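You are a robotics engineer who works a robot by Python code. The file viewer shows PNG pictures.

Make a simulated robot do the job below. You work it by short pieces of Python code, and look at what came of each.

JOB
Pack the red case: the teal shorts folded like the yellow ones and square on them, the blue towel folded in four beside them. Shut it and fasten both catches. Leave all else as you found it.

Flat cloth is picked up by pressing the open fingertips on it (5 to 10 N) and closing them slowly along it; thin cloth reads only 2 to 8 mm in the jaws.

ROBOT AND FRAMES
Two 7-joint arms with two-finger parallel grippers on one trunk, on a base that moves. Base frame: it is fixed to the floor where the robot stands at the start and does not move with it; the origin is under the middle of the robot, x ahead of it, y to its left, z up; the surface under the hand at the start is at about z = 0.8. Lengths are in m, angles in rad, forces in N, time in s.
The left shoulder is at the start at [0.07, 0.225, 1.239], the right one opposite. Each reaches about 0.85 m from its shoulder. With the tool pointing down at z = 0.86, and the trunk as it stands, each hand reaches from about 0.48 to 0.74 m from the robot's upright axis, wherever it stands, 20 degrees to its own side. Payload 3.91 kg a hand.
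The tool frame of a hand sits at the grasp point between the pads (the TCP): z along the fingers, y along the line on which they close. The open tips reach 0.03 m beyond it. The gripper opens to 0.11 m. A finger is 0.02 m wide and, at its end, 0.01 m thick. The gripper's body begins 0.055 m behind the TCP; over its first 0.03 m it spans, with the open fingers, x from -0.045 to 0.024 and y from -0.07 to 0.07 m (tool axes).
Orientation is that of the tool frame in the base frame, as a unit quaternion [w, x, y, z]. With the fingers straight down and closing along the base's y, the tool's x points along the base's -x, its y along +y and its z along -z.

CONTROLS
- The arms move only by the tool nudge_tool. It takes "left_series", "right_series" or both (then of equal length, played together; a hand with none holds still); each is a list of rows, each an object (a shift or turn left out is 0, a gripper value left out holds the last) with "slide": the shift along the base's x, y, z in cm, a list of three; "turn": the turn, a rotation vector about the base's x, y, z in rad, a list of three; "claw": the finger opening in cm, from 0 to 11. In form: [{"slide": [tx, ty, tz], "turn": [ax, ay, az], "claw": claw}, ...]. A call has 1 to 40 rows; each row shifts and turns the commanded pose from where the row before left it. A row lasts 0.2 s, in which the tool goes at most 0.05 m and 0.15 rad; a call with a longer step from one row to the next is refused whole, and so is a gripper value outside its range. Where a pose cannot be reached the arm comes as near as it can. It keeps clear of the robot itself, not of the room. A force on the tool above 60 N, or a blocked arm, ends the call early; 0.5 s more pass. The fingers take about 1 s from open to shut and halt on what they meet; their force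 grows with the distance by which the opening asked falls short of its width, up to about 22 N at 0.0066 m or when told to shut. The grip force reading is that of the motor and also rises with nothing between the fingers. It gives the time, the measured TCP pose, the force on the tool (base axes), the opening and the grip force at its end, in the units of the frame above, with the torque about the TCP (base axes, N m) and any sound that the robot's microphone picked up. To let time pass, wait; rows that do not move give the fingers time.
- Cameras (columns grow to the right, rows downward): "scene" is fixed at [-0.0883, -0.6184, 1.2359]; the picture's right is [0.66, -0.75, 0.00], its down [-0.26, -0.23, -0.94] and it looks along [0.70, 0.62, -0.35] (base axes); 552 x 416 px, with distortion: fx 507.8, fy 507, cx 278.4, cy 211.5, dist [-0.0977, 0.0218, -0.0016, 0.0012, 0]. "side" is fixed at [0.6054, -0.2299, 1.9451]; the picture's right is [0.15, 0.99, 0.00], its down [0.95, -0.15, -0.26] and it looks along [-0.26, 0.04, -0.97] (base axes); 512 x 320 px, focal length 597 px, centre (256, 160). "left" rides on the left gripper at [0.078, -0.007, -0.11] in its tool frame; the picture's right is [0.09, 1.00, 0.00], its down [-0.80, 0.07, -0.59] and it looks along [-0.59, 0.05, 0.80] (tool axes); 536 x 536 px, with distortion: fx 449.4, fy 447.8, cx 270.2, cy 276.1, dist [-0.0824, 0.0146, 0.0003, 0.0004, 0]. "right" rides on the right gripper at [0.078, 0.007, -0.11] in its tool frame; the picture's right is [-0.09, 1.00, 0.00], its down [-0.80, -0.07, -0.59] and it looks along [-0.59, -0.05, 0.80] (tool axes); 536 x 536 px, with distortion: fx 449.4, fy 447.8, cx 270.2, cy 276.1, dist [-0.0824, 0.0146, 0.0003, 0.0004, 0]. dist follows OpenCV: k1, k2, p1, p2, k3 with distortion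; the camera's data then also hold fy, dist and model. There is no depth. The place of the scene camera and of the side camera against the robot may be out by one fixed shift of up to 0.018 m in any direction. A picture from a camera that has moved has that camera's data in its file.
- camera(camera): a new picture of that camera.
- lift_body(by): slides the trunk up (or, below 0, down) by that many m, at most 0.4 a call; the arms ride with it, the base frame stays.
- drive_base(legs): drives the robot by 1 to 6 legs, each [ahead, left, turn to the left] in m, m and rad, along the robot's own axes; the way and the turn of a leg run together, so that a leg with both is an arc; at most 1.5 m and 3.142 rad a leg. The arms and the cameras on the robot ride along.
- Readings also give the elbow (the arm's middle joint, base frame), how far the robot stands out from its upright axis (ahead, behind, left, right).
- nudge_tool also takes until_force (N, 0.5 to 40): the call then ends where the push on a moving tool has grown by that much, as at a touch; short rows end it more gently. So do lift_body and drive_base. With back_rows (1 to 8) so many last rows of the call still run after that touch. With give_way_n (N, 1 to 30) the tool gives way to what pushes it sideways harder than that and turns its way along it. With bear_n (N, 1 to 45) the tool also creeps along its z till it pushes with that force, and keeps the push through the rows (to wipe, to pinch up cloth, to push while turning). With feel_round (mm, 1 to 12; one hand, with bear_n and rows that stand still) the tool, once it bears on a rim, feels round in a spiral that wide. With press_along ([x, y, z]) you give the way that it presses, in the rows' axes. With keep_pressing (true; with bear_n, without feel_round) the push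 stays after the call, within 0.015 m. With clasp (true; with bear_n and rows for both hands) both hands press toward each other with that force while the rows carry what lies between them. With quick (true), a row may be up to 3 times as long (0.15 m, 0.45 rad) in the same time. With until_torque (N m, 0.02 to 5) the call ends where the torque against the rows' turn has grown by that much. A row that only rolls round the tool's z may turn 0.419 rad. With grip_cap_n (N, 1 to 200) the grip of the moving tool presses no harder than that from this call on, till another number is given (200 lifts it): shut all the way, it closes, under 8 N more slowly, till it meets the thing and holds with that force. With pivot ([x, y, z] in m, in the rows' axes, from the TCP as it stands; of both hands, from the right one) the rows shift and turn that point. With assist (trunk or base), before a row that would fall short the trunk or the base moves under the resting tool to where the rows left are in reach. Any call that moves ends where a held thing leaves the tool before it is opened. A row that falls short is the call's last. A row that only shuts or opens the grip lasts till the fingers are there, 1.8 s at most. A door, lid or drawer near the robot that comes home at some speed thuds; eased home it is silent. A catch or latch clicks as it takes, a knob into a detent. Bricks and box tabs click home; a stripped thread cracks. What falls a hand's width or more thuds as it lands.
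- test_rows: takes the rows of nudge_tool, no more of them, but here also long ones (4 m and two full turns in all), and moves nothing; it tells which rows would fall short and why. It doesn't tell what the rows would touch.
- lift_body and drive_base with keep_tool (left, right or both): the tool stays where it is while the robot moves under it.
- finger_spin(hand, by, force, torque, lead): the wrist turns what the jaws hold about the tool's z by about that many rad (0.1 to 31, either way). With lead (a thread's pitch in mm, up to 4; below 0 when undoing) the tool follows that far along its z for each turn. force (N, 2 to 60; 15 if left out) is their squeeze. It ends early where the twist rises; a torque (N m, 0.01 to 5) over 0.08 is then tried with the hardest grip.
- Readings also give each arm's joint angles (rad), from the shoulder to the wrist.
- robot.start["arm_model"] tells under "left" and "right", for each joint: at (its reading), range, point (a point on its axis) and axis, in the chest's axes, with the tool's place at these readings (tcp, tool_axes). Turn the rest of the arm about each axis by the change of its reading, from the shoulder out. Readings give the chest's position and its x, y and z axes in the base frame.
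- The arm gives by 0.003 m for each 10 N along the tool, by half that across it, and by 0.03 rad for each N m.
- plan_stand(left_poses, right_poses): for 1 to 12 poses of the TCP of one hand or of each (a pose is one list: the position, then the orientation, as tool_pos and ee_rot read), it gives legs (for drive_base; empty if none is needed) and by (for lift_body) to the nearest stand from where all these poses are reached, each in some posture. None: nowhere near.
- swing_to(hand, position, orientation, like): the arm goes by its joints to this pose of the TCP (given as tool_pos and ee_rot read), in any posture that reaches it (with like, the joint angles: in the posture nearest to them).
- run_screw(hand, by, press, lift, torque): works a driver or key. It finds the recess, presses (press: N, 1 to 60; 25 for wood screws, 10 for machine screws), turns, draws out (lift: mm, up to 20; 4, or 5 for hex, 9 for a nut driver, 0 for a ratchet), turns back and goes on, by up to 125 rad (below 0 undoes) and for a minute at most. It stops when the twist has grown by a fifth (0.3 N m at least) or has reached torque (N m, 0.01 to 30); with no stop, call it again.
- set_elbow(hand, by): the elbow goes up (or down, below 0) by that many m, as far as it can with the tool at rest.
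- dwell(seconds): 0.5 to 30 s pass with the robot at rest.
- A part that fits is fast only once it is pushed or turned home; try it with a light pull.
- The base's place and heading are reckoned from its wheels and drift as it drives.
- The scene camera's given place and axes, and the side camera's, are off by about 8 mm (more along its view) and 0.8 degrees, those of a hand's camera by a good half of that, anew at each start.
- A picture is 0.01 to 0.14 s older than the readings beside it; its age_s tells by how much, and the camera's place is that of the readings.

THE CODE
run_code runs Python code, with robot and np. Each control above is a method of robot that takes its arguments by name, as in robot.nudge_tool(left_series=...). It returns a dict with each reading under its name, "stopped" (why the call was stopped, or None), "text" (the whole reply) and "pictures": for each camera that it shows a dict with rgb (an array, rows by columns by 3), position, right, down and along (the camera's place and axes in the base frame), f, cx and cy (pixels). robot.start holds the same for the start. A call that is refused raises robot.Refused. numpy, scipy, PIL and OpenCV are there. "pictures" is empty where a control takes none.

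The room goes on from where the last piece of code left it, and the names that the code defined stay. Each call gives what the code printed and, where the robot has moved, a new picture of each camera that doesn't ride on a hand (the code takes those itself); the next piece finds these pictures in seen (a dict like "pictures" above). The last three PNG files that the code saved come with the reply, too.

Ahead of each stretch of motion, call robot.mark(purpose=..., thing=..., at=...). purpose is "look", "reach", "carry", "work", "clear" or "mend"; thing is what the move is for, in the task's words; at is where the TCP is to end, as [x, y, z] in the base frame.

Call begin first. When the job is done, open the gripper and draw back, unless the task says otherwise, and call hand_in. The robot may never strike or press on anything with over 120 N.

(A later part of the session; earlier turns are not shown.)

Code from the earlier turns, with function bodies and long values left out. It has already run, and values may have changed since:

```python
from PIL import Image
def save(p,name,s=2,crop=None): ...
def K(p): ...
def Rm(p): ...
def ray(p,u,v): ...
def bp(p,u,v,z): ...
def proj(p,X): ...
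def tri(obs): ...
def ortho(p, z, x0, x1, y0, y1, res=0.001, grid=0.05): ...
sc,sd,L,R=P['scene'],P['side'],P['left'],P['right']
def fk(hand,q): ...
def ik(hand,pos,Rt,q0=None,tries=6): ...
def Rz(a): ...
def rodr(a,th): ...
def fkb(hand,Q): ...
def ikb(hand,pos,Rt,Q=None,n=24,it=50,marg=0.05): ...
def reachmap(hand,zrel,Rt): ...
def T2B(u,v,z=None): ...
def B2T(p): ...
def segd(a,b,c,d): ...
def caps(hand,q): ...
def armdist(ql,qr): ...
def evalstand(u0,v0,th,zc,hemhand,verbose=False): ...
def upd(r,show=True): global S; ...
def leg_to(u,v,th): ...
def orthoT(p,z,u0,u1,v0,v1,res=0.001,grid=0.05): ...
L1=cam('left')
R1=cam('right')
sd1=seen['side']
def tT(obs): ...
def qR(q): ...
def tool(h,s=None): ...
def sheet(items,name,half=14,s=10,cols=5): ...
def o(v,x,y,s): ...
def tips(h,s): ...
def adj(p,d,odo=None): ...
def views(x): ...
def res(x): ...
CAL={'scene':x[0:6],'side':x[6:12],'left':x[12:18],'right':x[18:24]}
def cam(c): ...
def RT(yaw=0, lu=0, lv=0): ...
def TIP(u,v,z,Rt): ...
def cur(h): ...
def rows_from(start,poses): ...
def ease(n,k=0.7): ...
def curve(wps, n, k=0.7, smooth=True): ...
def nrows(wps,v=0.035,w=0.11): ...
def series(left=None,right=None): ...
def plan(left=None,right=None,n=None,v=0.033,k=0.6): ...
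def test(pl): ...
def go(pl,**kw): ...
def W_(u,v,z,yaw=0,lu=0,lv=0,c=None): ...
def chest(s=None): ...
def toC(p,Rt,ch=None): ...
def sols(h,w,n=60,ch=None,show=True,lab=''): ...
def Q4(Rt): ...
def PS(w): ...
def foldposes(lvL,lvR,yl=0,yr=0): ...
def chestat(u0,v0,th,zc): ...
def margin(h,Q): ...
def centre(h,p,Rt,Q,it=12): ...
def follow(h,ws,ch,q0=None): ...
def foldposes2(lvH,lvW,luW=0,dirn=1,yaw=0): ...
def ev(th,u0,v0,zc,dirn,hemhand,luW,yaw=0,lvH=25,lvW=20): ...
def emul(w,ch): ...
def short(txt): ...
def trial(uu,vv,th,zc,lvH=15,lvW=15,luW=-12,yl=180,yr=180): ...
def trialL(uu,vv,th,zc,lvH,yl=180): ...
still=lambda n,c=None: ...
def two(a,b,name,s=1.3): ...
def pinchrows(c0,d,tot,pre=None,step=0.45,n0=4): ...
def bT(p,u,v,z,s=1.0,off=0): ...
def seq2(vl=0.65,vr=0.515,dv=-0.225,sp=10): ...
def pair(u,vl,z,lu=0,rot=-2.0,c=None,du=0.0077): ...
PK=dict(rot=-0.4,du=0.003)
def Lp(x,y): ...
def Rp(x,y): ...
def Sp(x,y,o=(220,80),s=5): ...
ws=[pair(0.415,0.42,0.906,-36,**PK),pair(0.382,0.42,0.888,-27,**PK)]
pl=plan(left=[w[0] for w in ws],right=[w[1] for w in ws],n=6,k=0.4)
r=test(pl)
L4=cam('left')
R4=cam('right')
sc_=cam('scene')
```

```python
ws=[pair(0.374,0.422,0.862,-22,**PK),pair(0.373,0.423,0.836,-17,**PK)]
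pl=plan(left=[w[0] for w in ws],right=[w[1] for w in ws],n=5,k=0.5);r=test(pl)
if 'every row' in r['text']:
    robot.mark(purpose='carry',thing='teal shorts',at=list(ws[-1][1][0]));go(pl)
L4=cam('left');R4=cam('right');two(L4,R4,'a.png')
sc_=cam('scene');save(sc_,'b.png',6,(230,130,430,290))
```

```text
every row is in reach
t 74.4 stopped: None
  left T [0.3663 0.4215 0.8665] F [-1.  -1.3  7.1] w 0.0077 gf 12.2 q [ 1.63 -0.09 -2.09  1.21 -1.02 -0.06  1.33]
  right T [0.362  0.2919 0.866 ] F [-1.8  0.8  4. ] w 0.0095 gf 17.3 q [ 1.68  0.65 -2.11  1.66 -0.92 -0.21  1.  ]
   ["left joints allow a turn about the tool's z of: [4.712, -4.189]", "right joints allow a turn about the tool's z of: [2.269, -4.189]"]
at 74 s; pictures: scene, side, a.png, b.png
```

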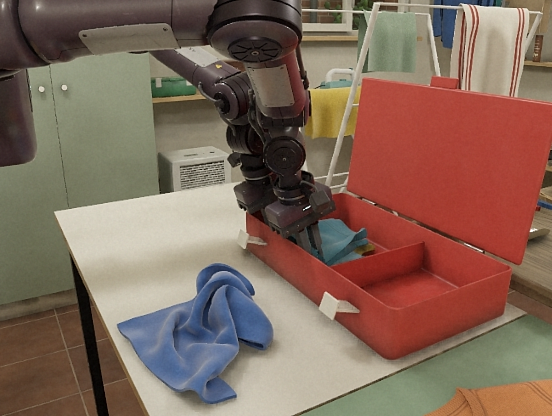

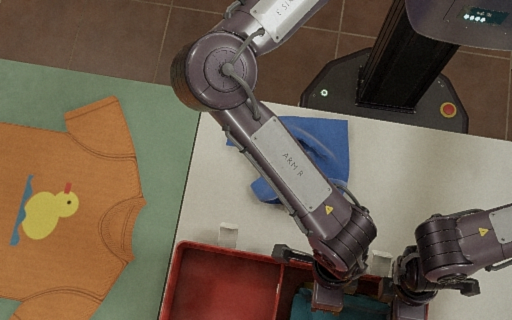

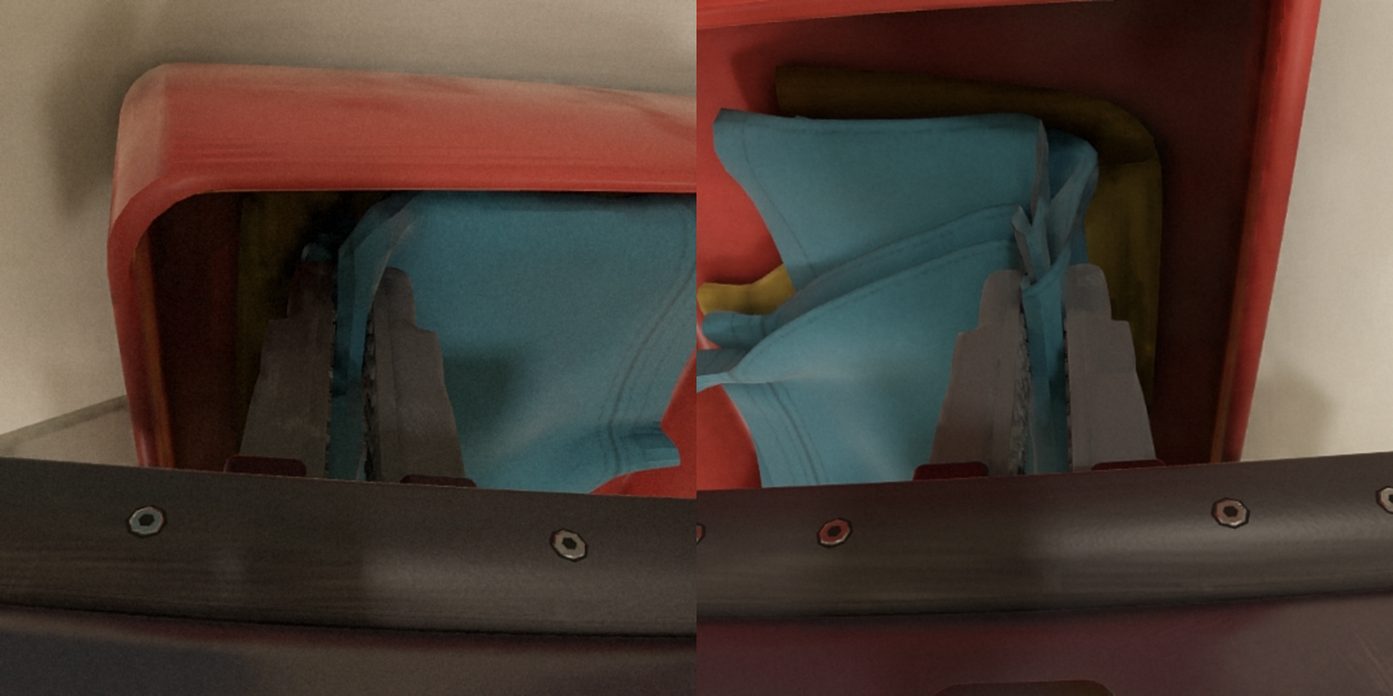

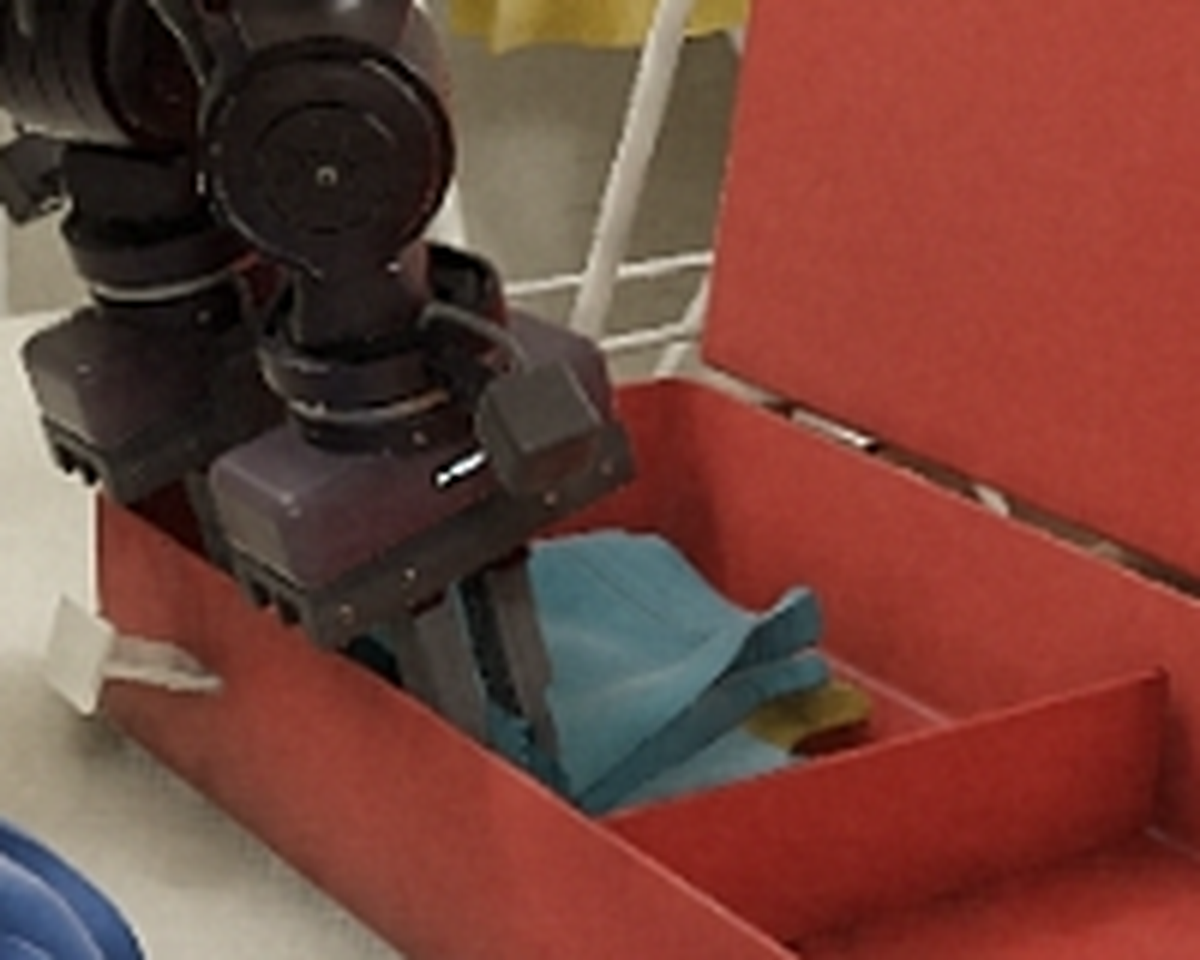

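```python
seq=[pair(0.374,0.422,0.841,-15,c=2.6,**PK)]*3+[pair(0.373,0.422,0.848,-12,**PK),pair(0.370,0.422,0.862,-8,**PK),pair(0.367,0.422,0.882,-5,**PK),pair(0.37,0.423,0.91,-2,**PK),pair(0.378,0.426,0.94,0,**PK),pair(0.39,0.43,0.965,0,**PK),pair(0.40,0.432,0.98,0,**PK)]
pl={'left':[w[0] for w in seq],'right':[w[1] for w in seq]};r=test(pl)
if 'every row' in r['text']:
    robot.mark(purpose='clear',thing='teal shorts',at=list(seq[-1][1][0]));go(pl)
L5=cam('left');R5=cam('right');two(L5,R5,'a.png')
sc_=cam('scene');save(sc_,'b.png',6,(230,150,430,290))
im=Image.new('RGB',(1400,700));im.paste(orthoT(L5,0.835,0.28,0.63,0.15,0.5,res=0.0005,grid=0.02),(0,0));im.paste(orthoT(R5,0.835,0.28,0.63,0.15,0.5,res=0.0005,grid=0.02),(700,0));im.save('c.png')
```

```text
every row is in reach
t 77.9 stopped: None
  left T [0.4012 0.4329 1.008 ] F [-0.3  0.4  0.2] w 0.0257 gf 0.1 q [ 1.93 -0.25 -2.28  0.88 -1.14  0.76  1.15]
  right T [0.3996 0.3002 1.0089] F [-0.2 -0.4  0. ] w 0.0254 gf 0.1 q [ 1.93  0.41 -2.09  1.28 -1.32  0.42  0.86]
   ["left joints allow a turn about the tool's z of: [4.538, 0.0]", "right joints allow a turn about the tool's z of: [2.094, -0.175]"]
at 78 s; pictures: scene, side, a.png, b.png, c.png
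```

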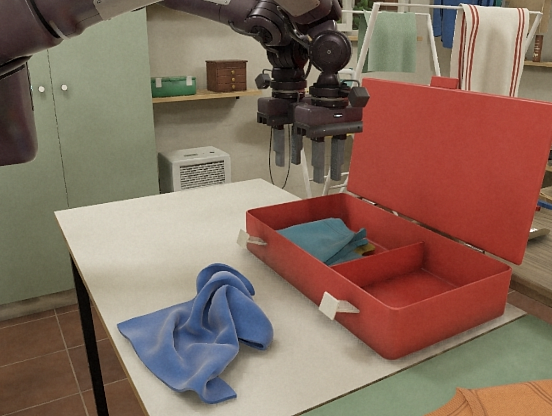

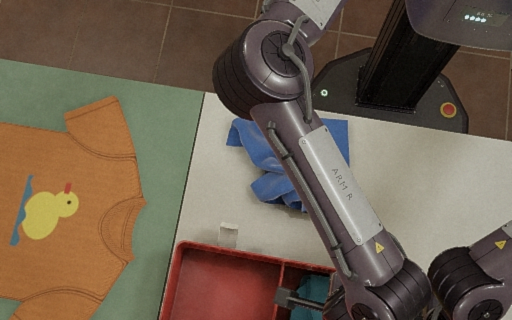

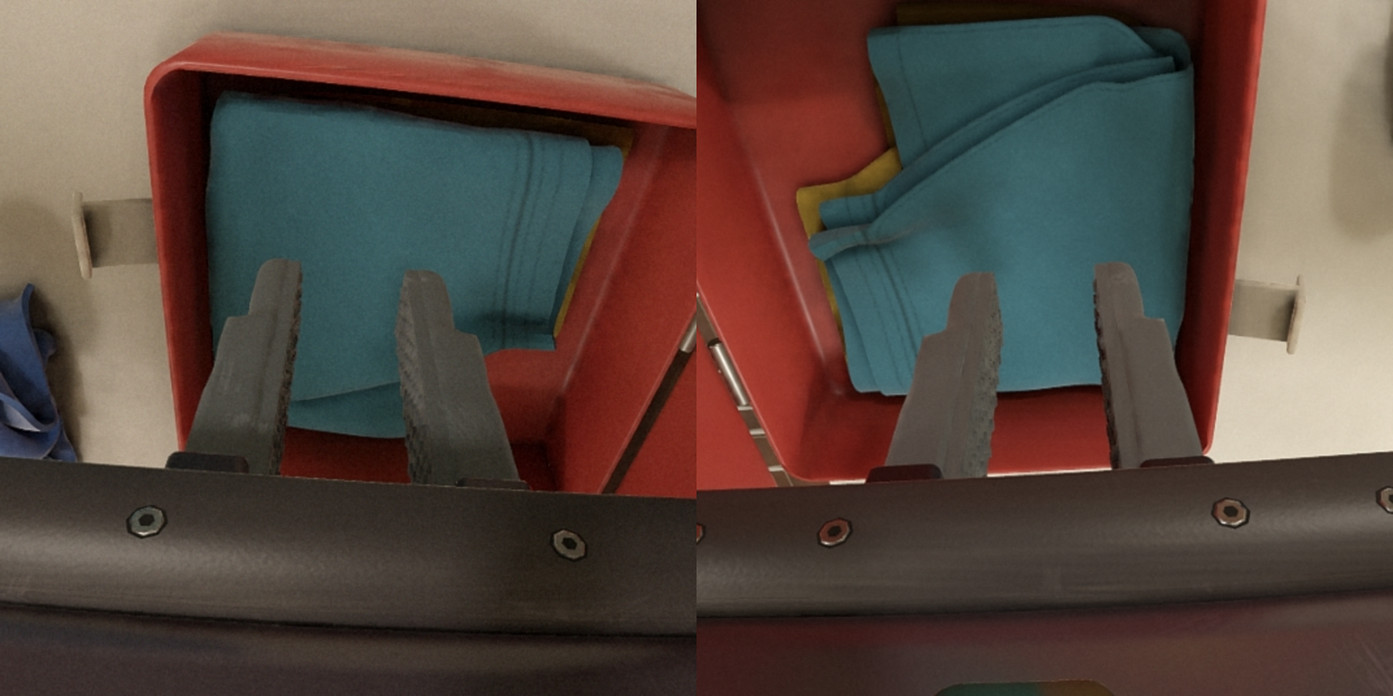

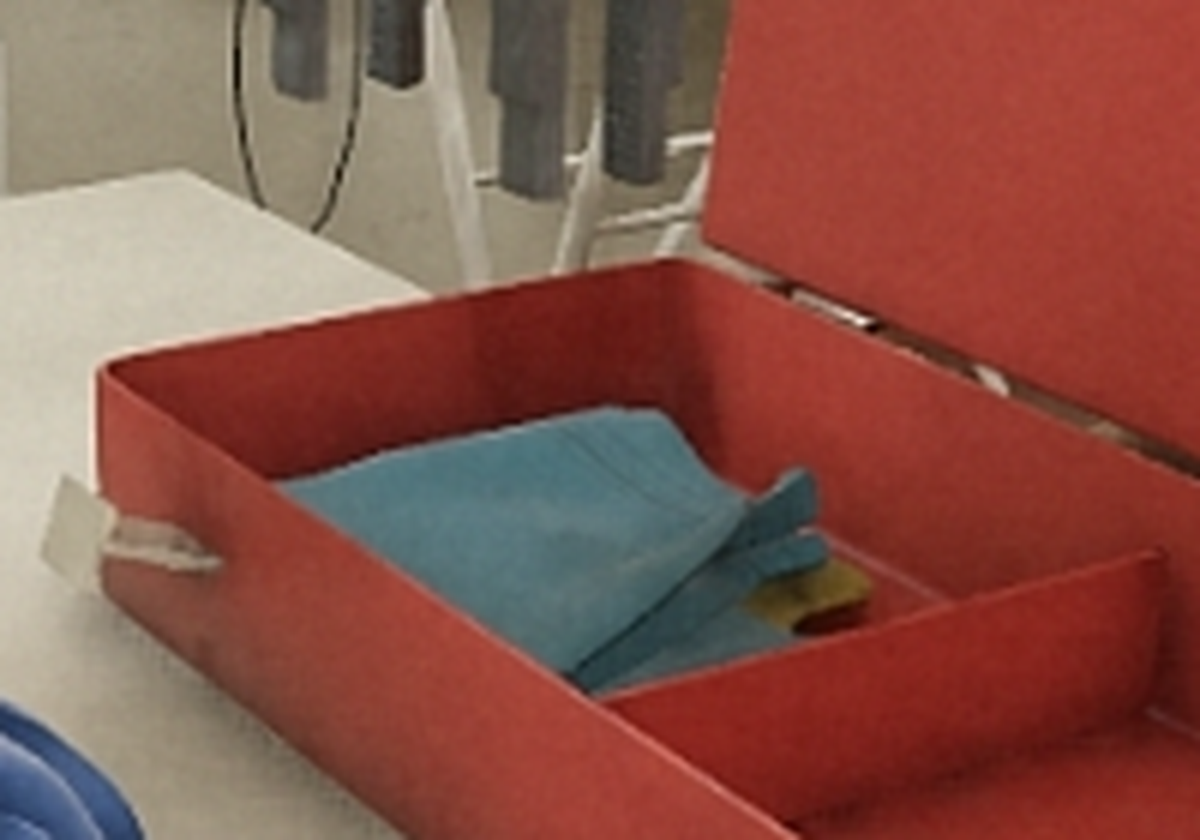

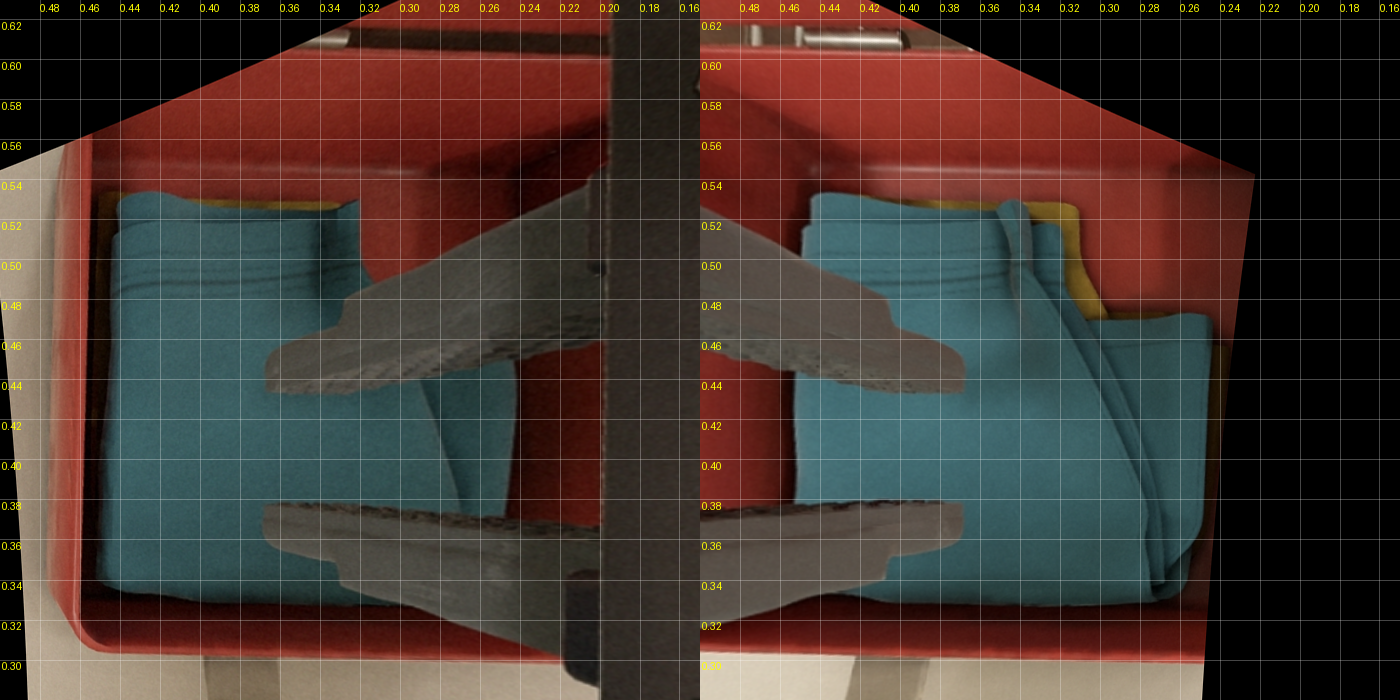

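```python
L4,R4=L5,R5
o6=dict(o=(230,150),s=6)
print('flap tip',tT([Rp(812,246),Lp(553,337),Sp(803,470,**o6)]))
print('lower waist corner',tT([Rp(822,203),Sp(822,540,**o6)]))
print('waist centre back',tT([Rp(856,391),Lp(620,150),Sp(655,412,**o6)]))
print('waist centre front',tT([Rp(886,395),Lp(590,141),Sp(610,407,**o6)]))
print('hem corner',tT([Rp(868,34),Lp(400,437)]))
print('fold left corner',tT([Lp(222,97),Rp(1176,383)]))
save(R5,'a.png',6,(60,110,240,270))
sc_=cam('scene');save(sc_,'b.png',6,(105,250,295,415))
save(sd1,'c.png',8,(215,105,365,230))
```

```text
flap tip (array([0.5236, 0.3365, 0.8459]), [0.0018, 0.0019, 0.0028])
lower waist corner (array([0.5215, 0.3217, 0.826 ]), [0.0024, 0.0024])
waist centre back (array([0.535 , 0.4391, 0.8327]), [0.0053, 0.0036, 0.0067])
waist centre front (array([0.5163, 0.4424, 0.8367]), [0.0048, 0.003, 0.0069])
hem corner (array([0.4575, 0.246 , 0.842 ]), [0.0118, 0.0118])
fold left corner (array([0.3372, 0.4504, 0.8418]), [0.0041, 0.0041])
at 78 s; pictures: a.png, b.png, c.png
```

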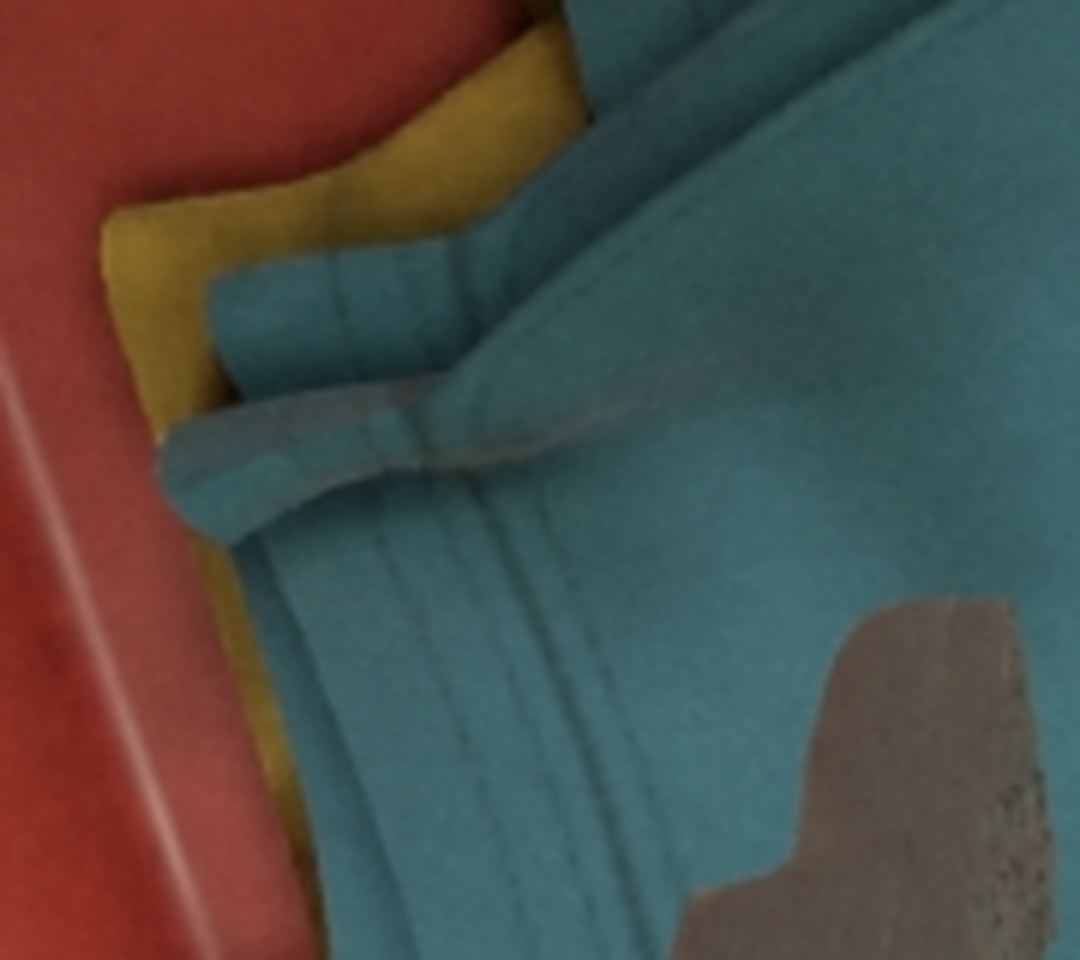

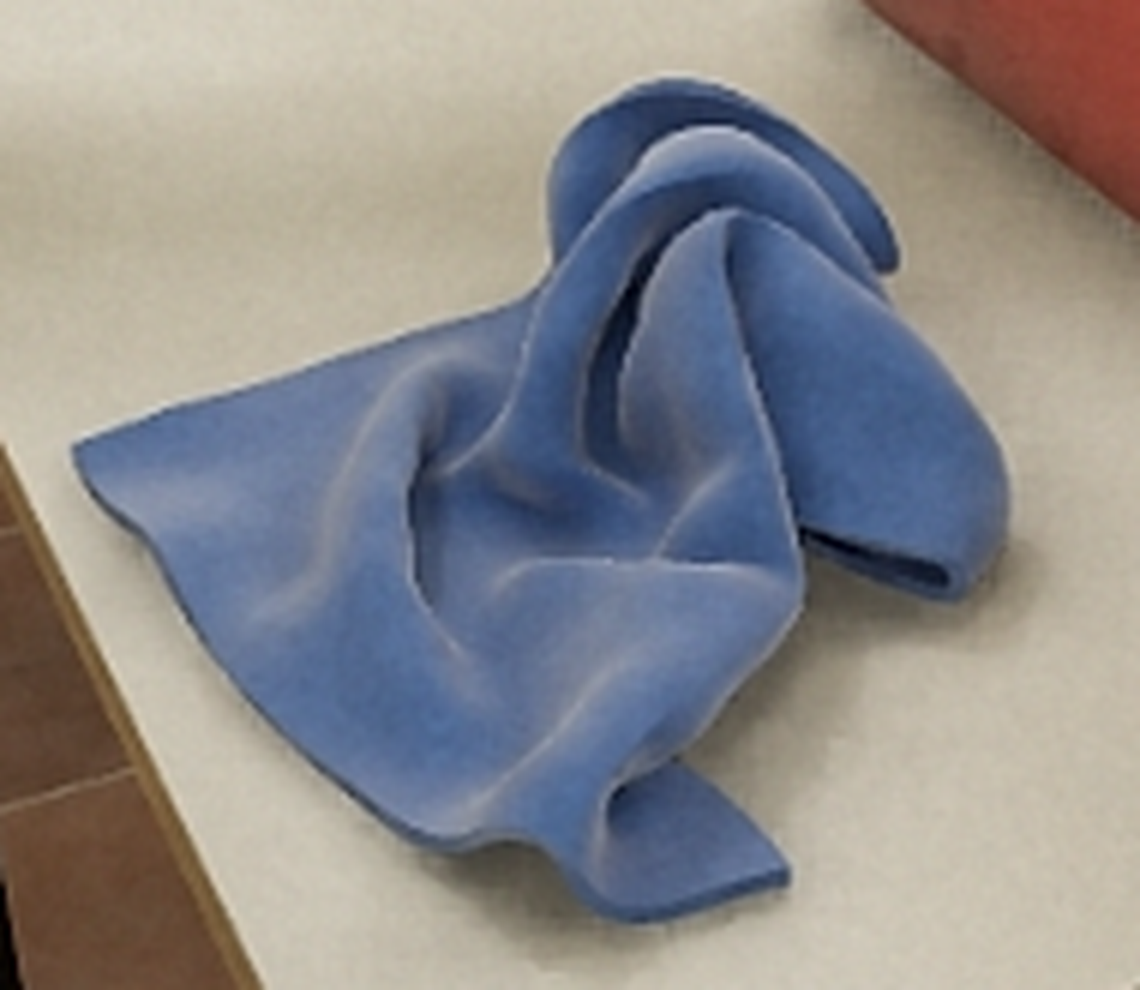

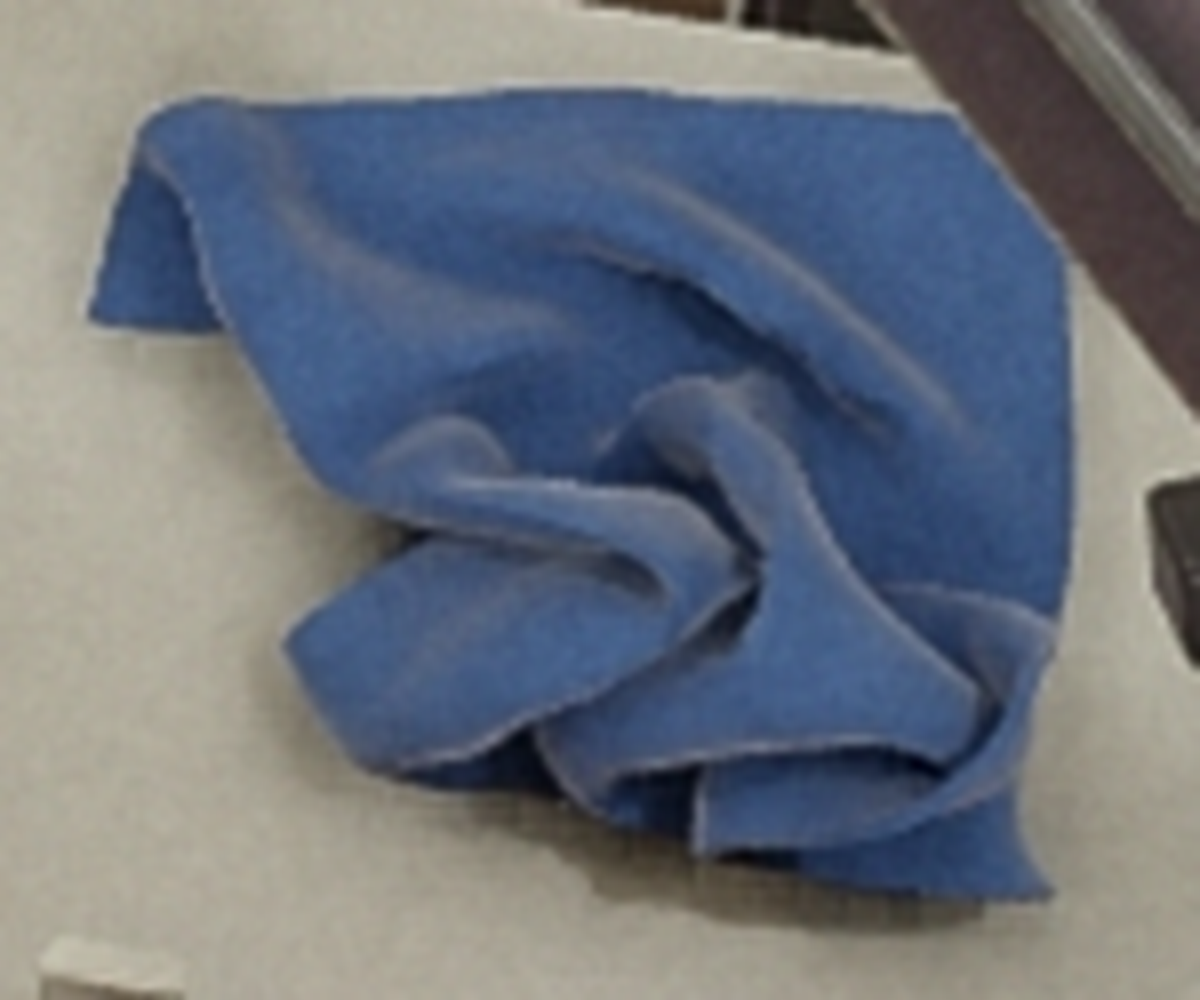

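```python
lL=[W_(0.28,0.50,0.98,270,c=3.6),W_(0.135,0.52,0.97,270,c=3.6)]
lR=[W_(0.47,0.345,0.93,90,-12,c=0),W_(0.505,0.368,0.86,90,-14,c=0),W_(0.508,0.366,0.837,90,-14,c=0)]
pl=plan(left=lL,right=lR,n=12)
st=[W_(0.508,v,z,90,-14) for v,z in [(0.358,0.835),(0.349,0.834),(0.340,0.832),(0.333,0.829),(0.330,0.825)]]
pl['right']+=st;pl['left']+=[pl['left'][-1]]*len(st)
r=test(pl)
if 'every row' in r['text']:
    robot.mark(purpose='work',thing='teal shorts',at=list(st[-1][0]));go(pl)
R4=cam('right');save(R4,'a.png',2)
sc_=cam('scene');save(sc_,'b.png',8,(280,190,410,280))
```

```text
every row is in reach
t 82.2 stopped: None
  left T [0.135  0.5198 1.0003] F [-0.9 -0.1  1.2] w 0.0358 gf 0.0 q [ 2.09  0.35 -1.94  2.25 -1.14  0.27  1.85]
  right T [0.5016 0.3323 0.8573] F [-0.5  1.5  6.8] w 0.0 gf 16.9 q [ 1.54  0.14 -2.17  0.76 -0.92  0.23  0.79]
   ["left joints allow a turn about the tool's z of: [5.061, -1.222]", "right joints allow a turn about the tool's z of: [5.411, -4.014]"]
at 82 s; pictures: scene, side, a.png, b.png
```

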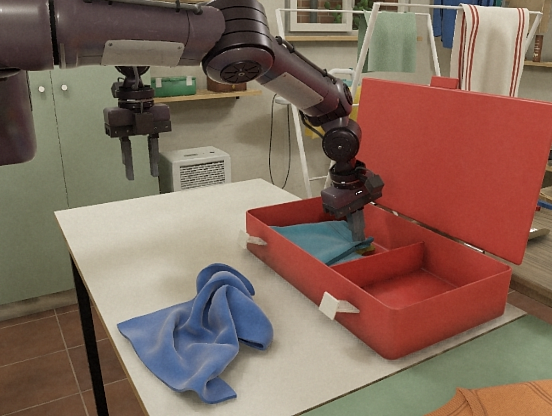

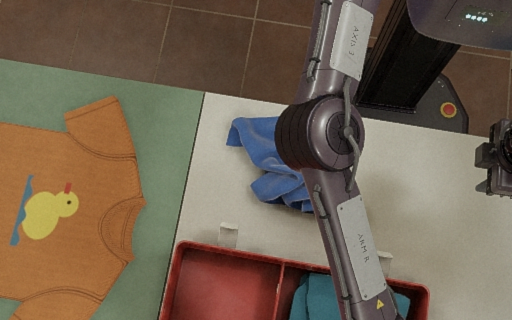

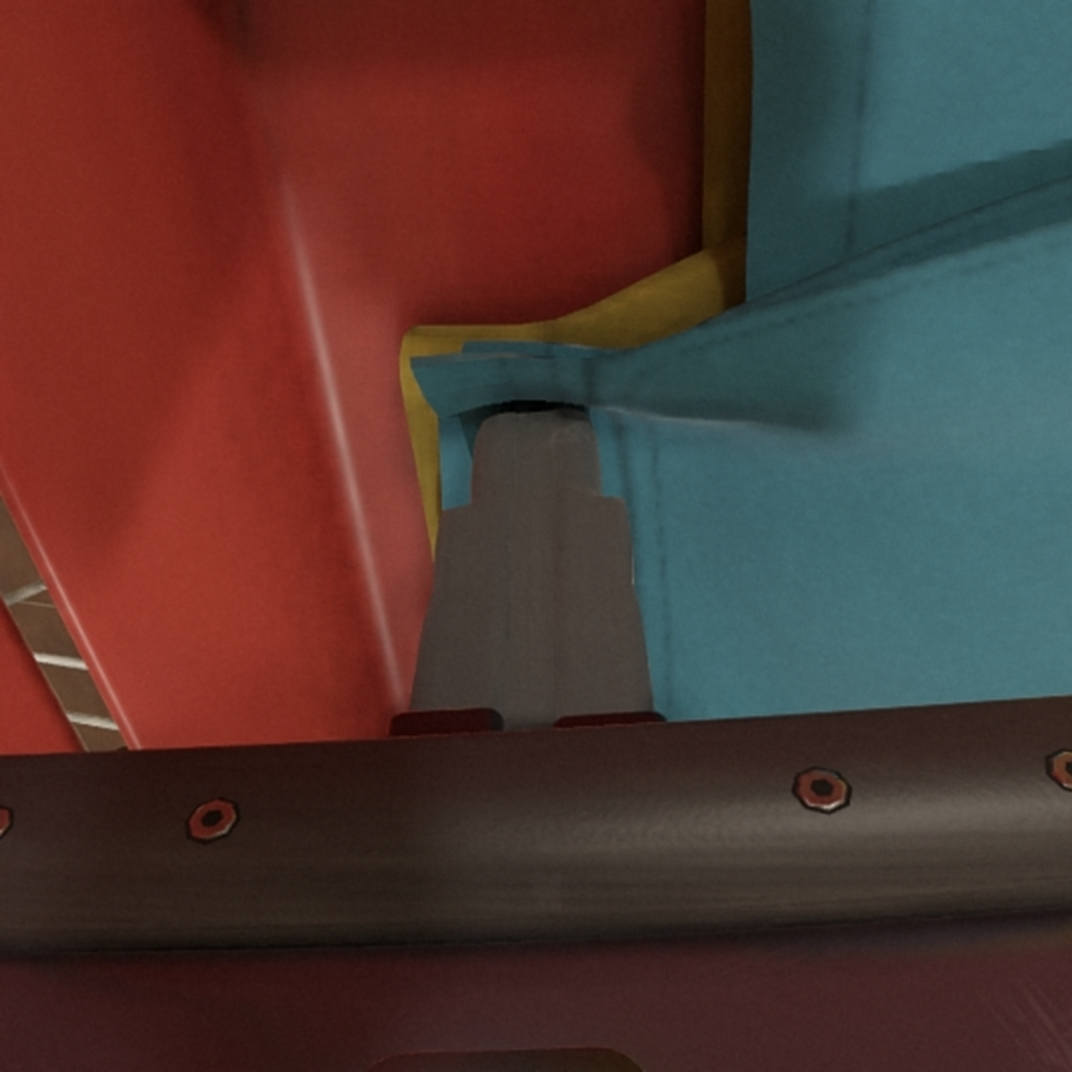

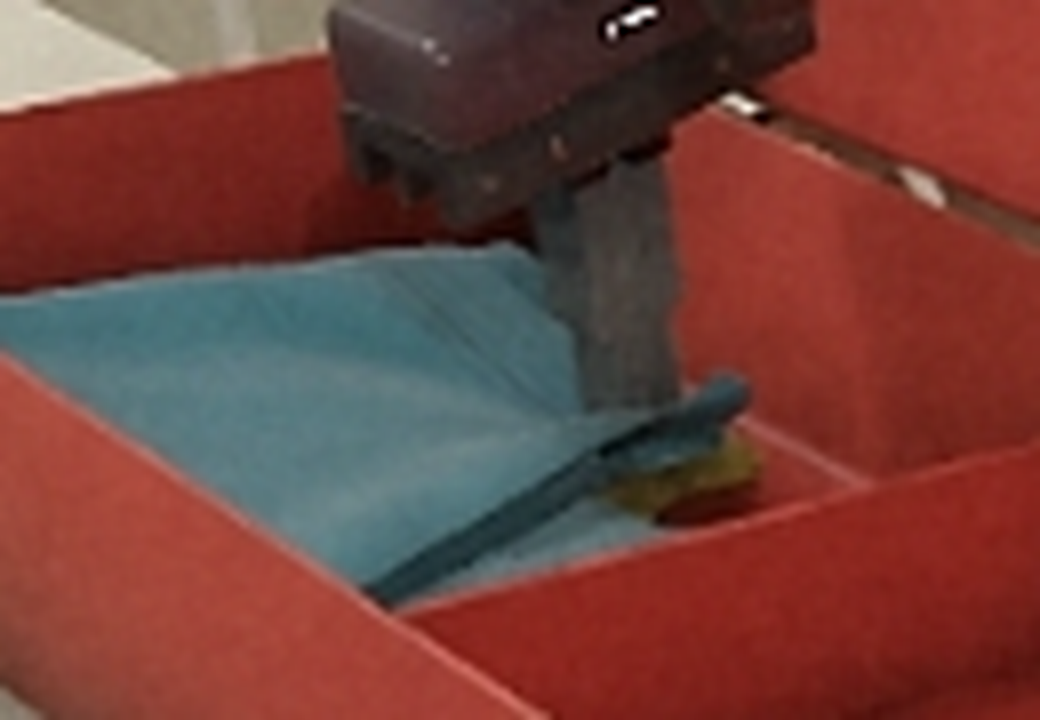

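```python
lR=[W_(0.503,0.332,0.88,90,-14,c=0),W_(0.45,0.33,0.95,110,-10,c=3.2),W_(0.21,0.305,0.97,180,0,c=3.2)]
pl=plan(right=lR);r=test(pl)
if 'every row' in r['text']:
    robot.mark(purpose='reach',thing='blue towel',at=list(T2B(0.10,0.085,1.0)));go(pl)
sc_=cam('scene');save(sc_,'b.png',8,(270,190,400,280))
# table legs from earlier hand pictures
for lab,p,(a,b) in [('L1 leg foot',adj(L1,CAL['left']),(706/2,118/2)),('L0 leg foot',adj(L,CAL['left']),(985/2,188/2))]:
    print(lab,B2T(bp(p,a,b,0.0)).round(3))
print('scene leg',[B2T(bp(sc_,97,410,z)).round(3) for z in (0.1,0.2,0.3)])
def seq3(ch):
    l=[W_(0.135,0.52,0.97,270),W_(0.035,0.285,0.80,270),W_(0.05,0.37,1.17,270),W_(0.2,0.37,1.0,270),W_(0.07,0.37,0.82,270,-20)]
    rr=[W_(0.21,0.305,0.97,180),W_(0.085,0.085,0.80,180),W_(0.05,0.11,1.17,90),W_(0.2,0.11,1.0,90),W_(0.07,0.11,0.82,90,-20)]
    return test({'left':[emul(w,ch) for w in l[1:]],'right':[emul(w,ch) for w in rr[1:]]})
for st in [(-0.29,0.25,0,1.239),(-0.33,0.25,0,1.239),(-0.29,0.25,0,1.34)]: print(st);seq3(chestat(*st))
```

```text
every row is in reach
t 86.5 stopped: None
  left T [0.135  0.519  1.0002] F [-0.6  1.6  1.3] w 0.0358 gf 0.1 q [ 2.09  0.35 -1.94  2.25 -1.14  0.27  1.85]
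  right T [0.2083 0.3036 0.9964] F [ 0.1 -1.3  1.1] w 0.032 gf 0.0 q [ 2.17  0.74 -2.18  2.18 -1.18  0.25 -0.2 ]
   ["right joints allow a turn about the tool's z of: [3.142, -2.793]"]
L1 leg foot [0.023 0.901 0.   ]
L0 leg foot [0.025 0.901 0.   ]
scene leg [array([0.033, 0.98 , 0.1  ]), array([0.021, 0.859, 0.2  ]), array([0.008, 0.737, 0.3  ])]
(-0.29, 0.25, 0, 1.239)
every row is in reach
(-0.33, 0.25, 0, 1.239)
every row is in reach
(-0.29, 0.25, 0, 1.34)
every row is in reach
at 86 s; pictures: scene, side, b.png
```

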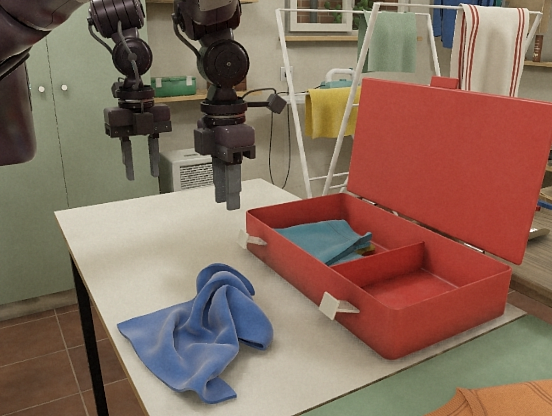

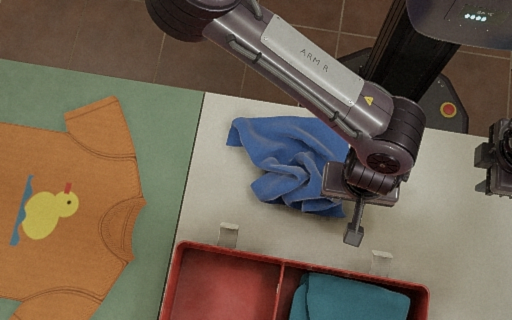

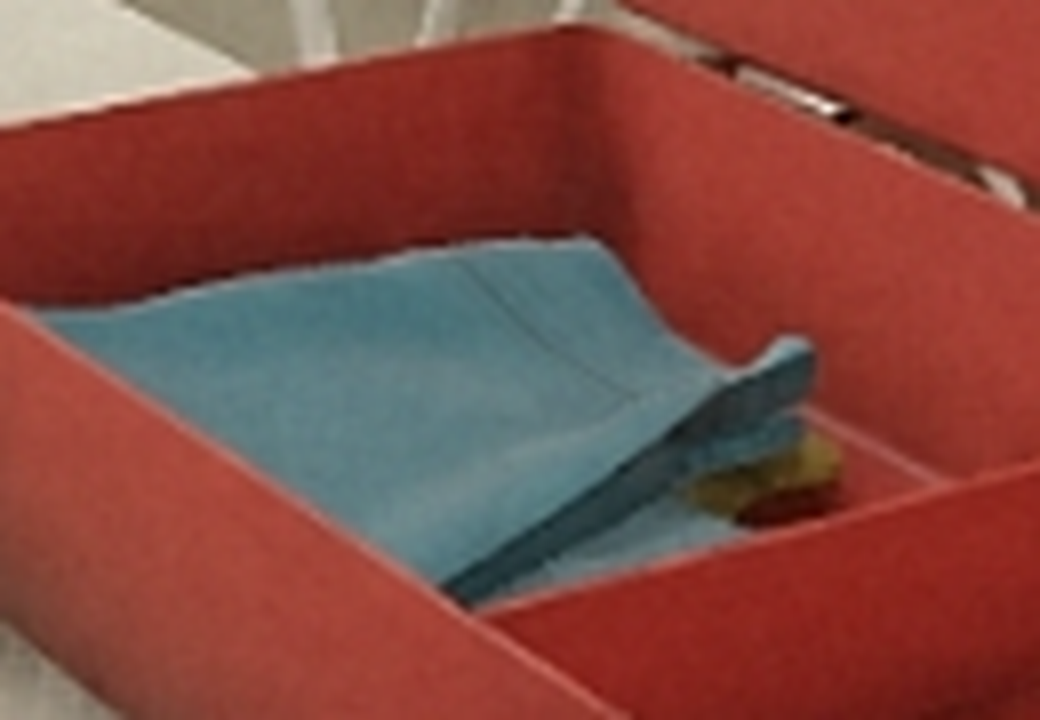

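```python
robot.mark(purpose='reach',thing='blue towel',at=list(T2B(0.10,0.085,1.0)))
r=upd(robot.drive_base(legs=[leg_to(-0.295,0.25,0.0)]))
L6=cam('left');R6=cam('right');two(L6,R6,'a.png')
orthoT(L6,0.804,-0.04,0.26,0.05,0.40,res=0.0004,grid=0.02).save('b.png')
orthoT(R6,0.804,-0.04,0.2,0.0,0.25,res=0.00025,grid=0.02).save('c.png')
```

```text
t 88.9 stopped: None
  left T [0.0284 0.2835 1.0003] F [-0.5  1.1  0.5] w 0.0358 gf 0.1 q [ 2.09  0.35 -1.94  2.24 -1.14  0.27  1.85]
  right T [0.0987 0.0674 0.9968] F [ 0.4 -0.6  0.7] w 0.032 gf 0.0 q [ 2.17  0.74 -2.18  2.18 -1.18  0.25 -0.2 ]
   []
at 89 s; pictures: scene, side, a.png, b.png, c.png
```

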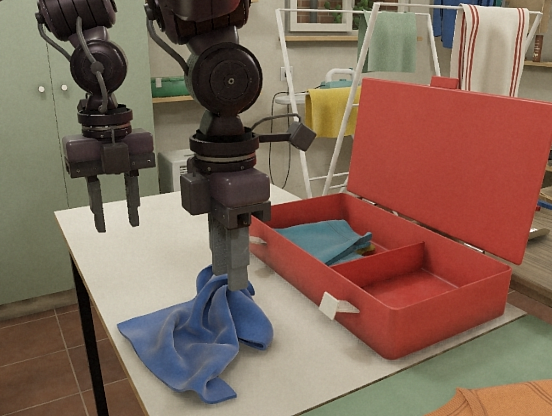

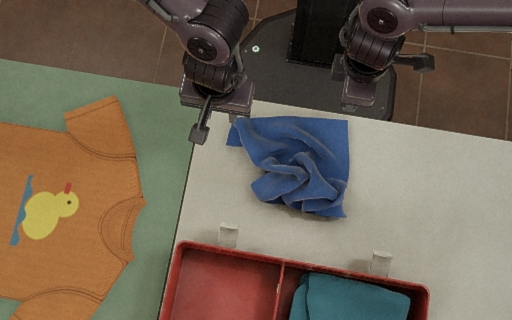

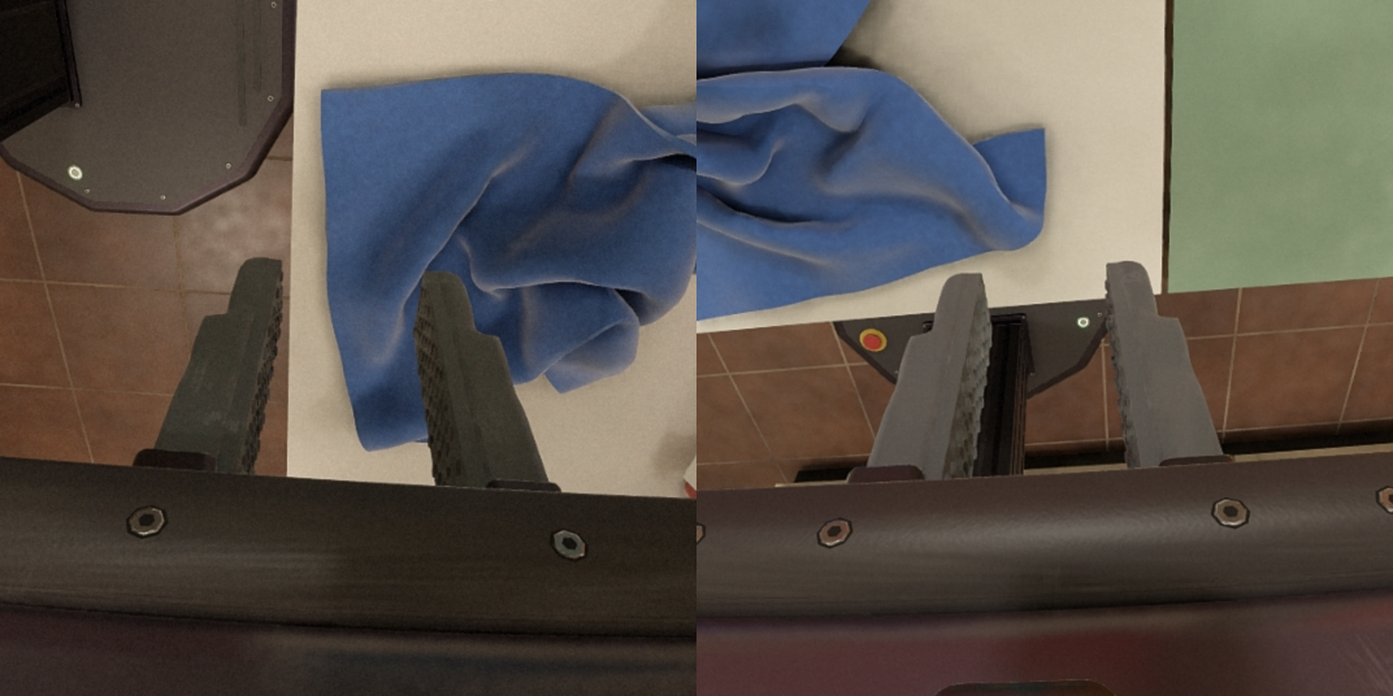

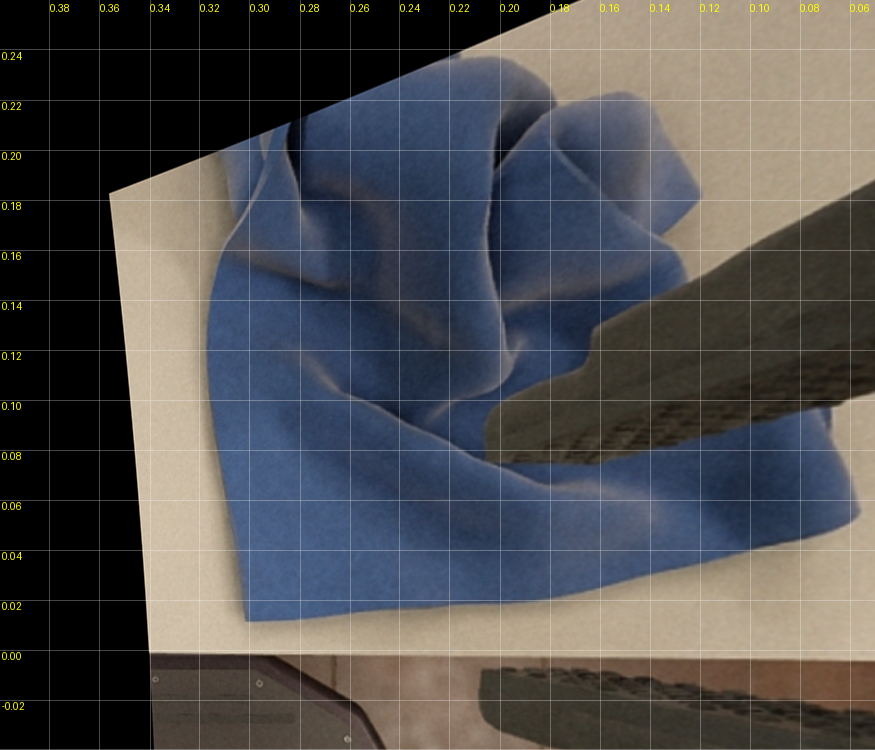

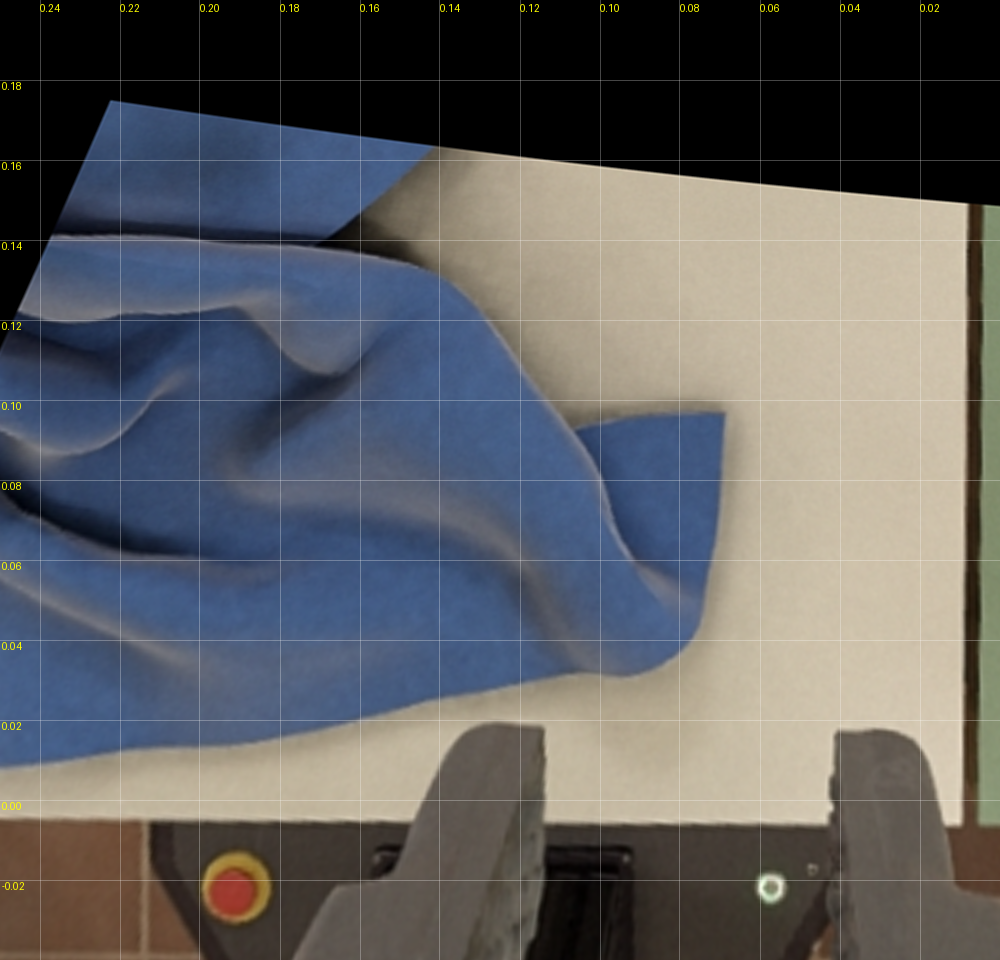

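```python
lL=[W_(0.037,0.288,0.85,270,c=3.6),W_(0.037,0.288,0.815,270,c=3.6)]
lR=[W_(0.085,0.066,0.86,180,c=3.4),W_(0.083,0.068,0.815,180,c=3.4)]
pl=plan(left=lL,right=lR,n=8)
pl['right']+=[W_(0.083,0.076,0.811,180),W_(0.083,0.085,0.810,180),W_(0.083,0.0915,0.809,180)]
pl['left']+=[W_(0.037,0.288,0.811,270),W_(0.037,0.288,0.809,270),W_(0.037,0.288,0.808,270)]
r=test(pl)
if 'every row' in r['text']:
    robot.mark(purpose='reach',thing='blue towel',at=list(pl['right'][-1][0]));go(pl)
L6=cam('left');R6=cam('right');two(L6,R6,'a.png')
sc_=cam('scene');save(sc_,'b.png',5,(90,230,300,415))
```

```text
every row is in reach
t 92.2 stopped: None
  left T [0.0363 0.2902 0.8384] F [-0.8  1.8  1.4] w 0.0358 gf 0.0 q [ 1.74  0.23 -2.22  2.03 -0.95 -0.11  1.72]
  right T [0.0827 0.0923 0.8395] F [-0.8 -2.8  0.9] w 0.035 gf 0.0 q [ 1.66  0.64 -2.15  2.01 -1.06 -0.14 -0.27]
   ["left joints allow a turn about the tool's z of: [4.887, -1.396]", "right joints allow a turn about the tool's z of: [3.316, -2.793]"]
at 92 s; pictures: scene, side, a.png, b.png
```

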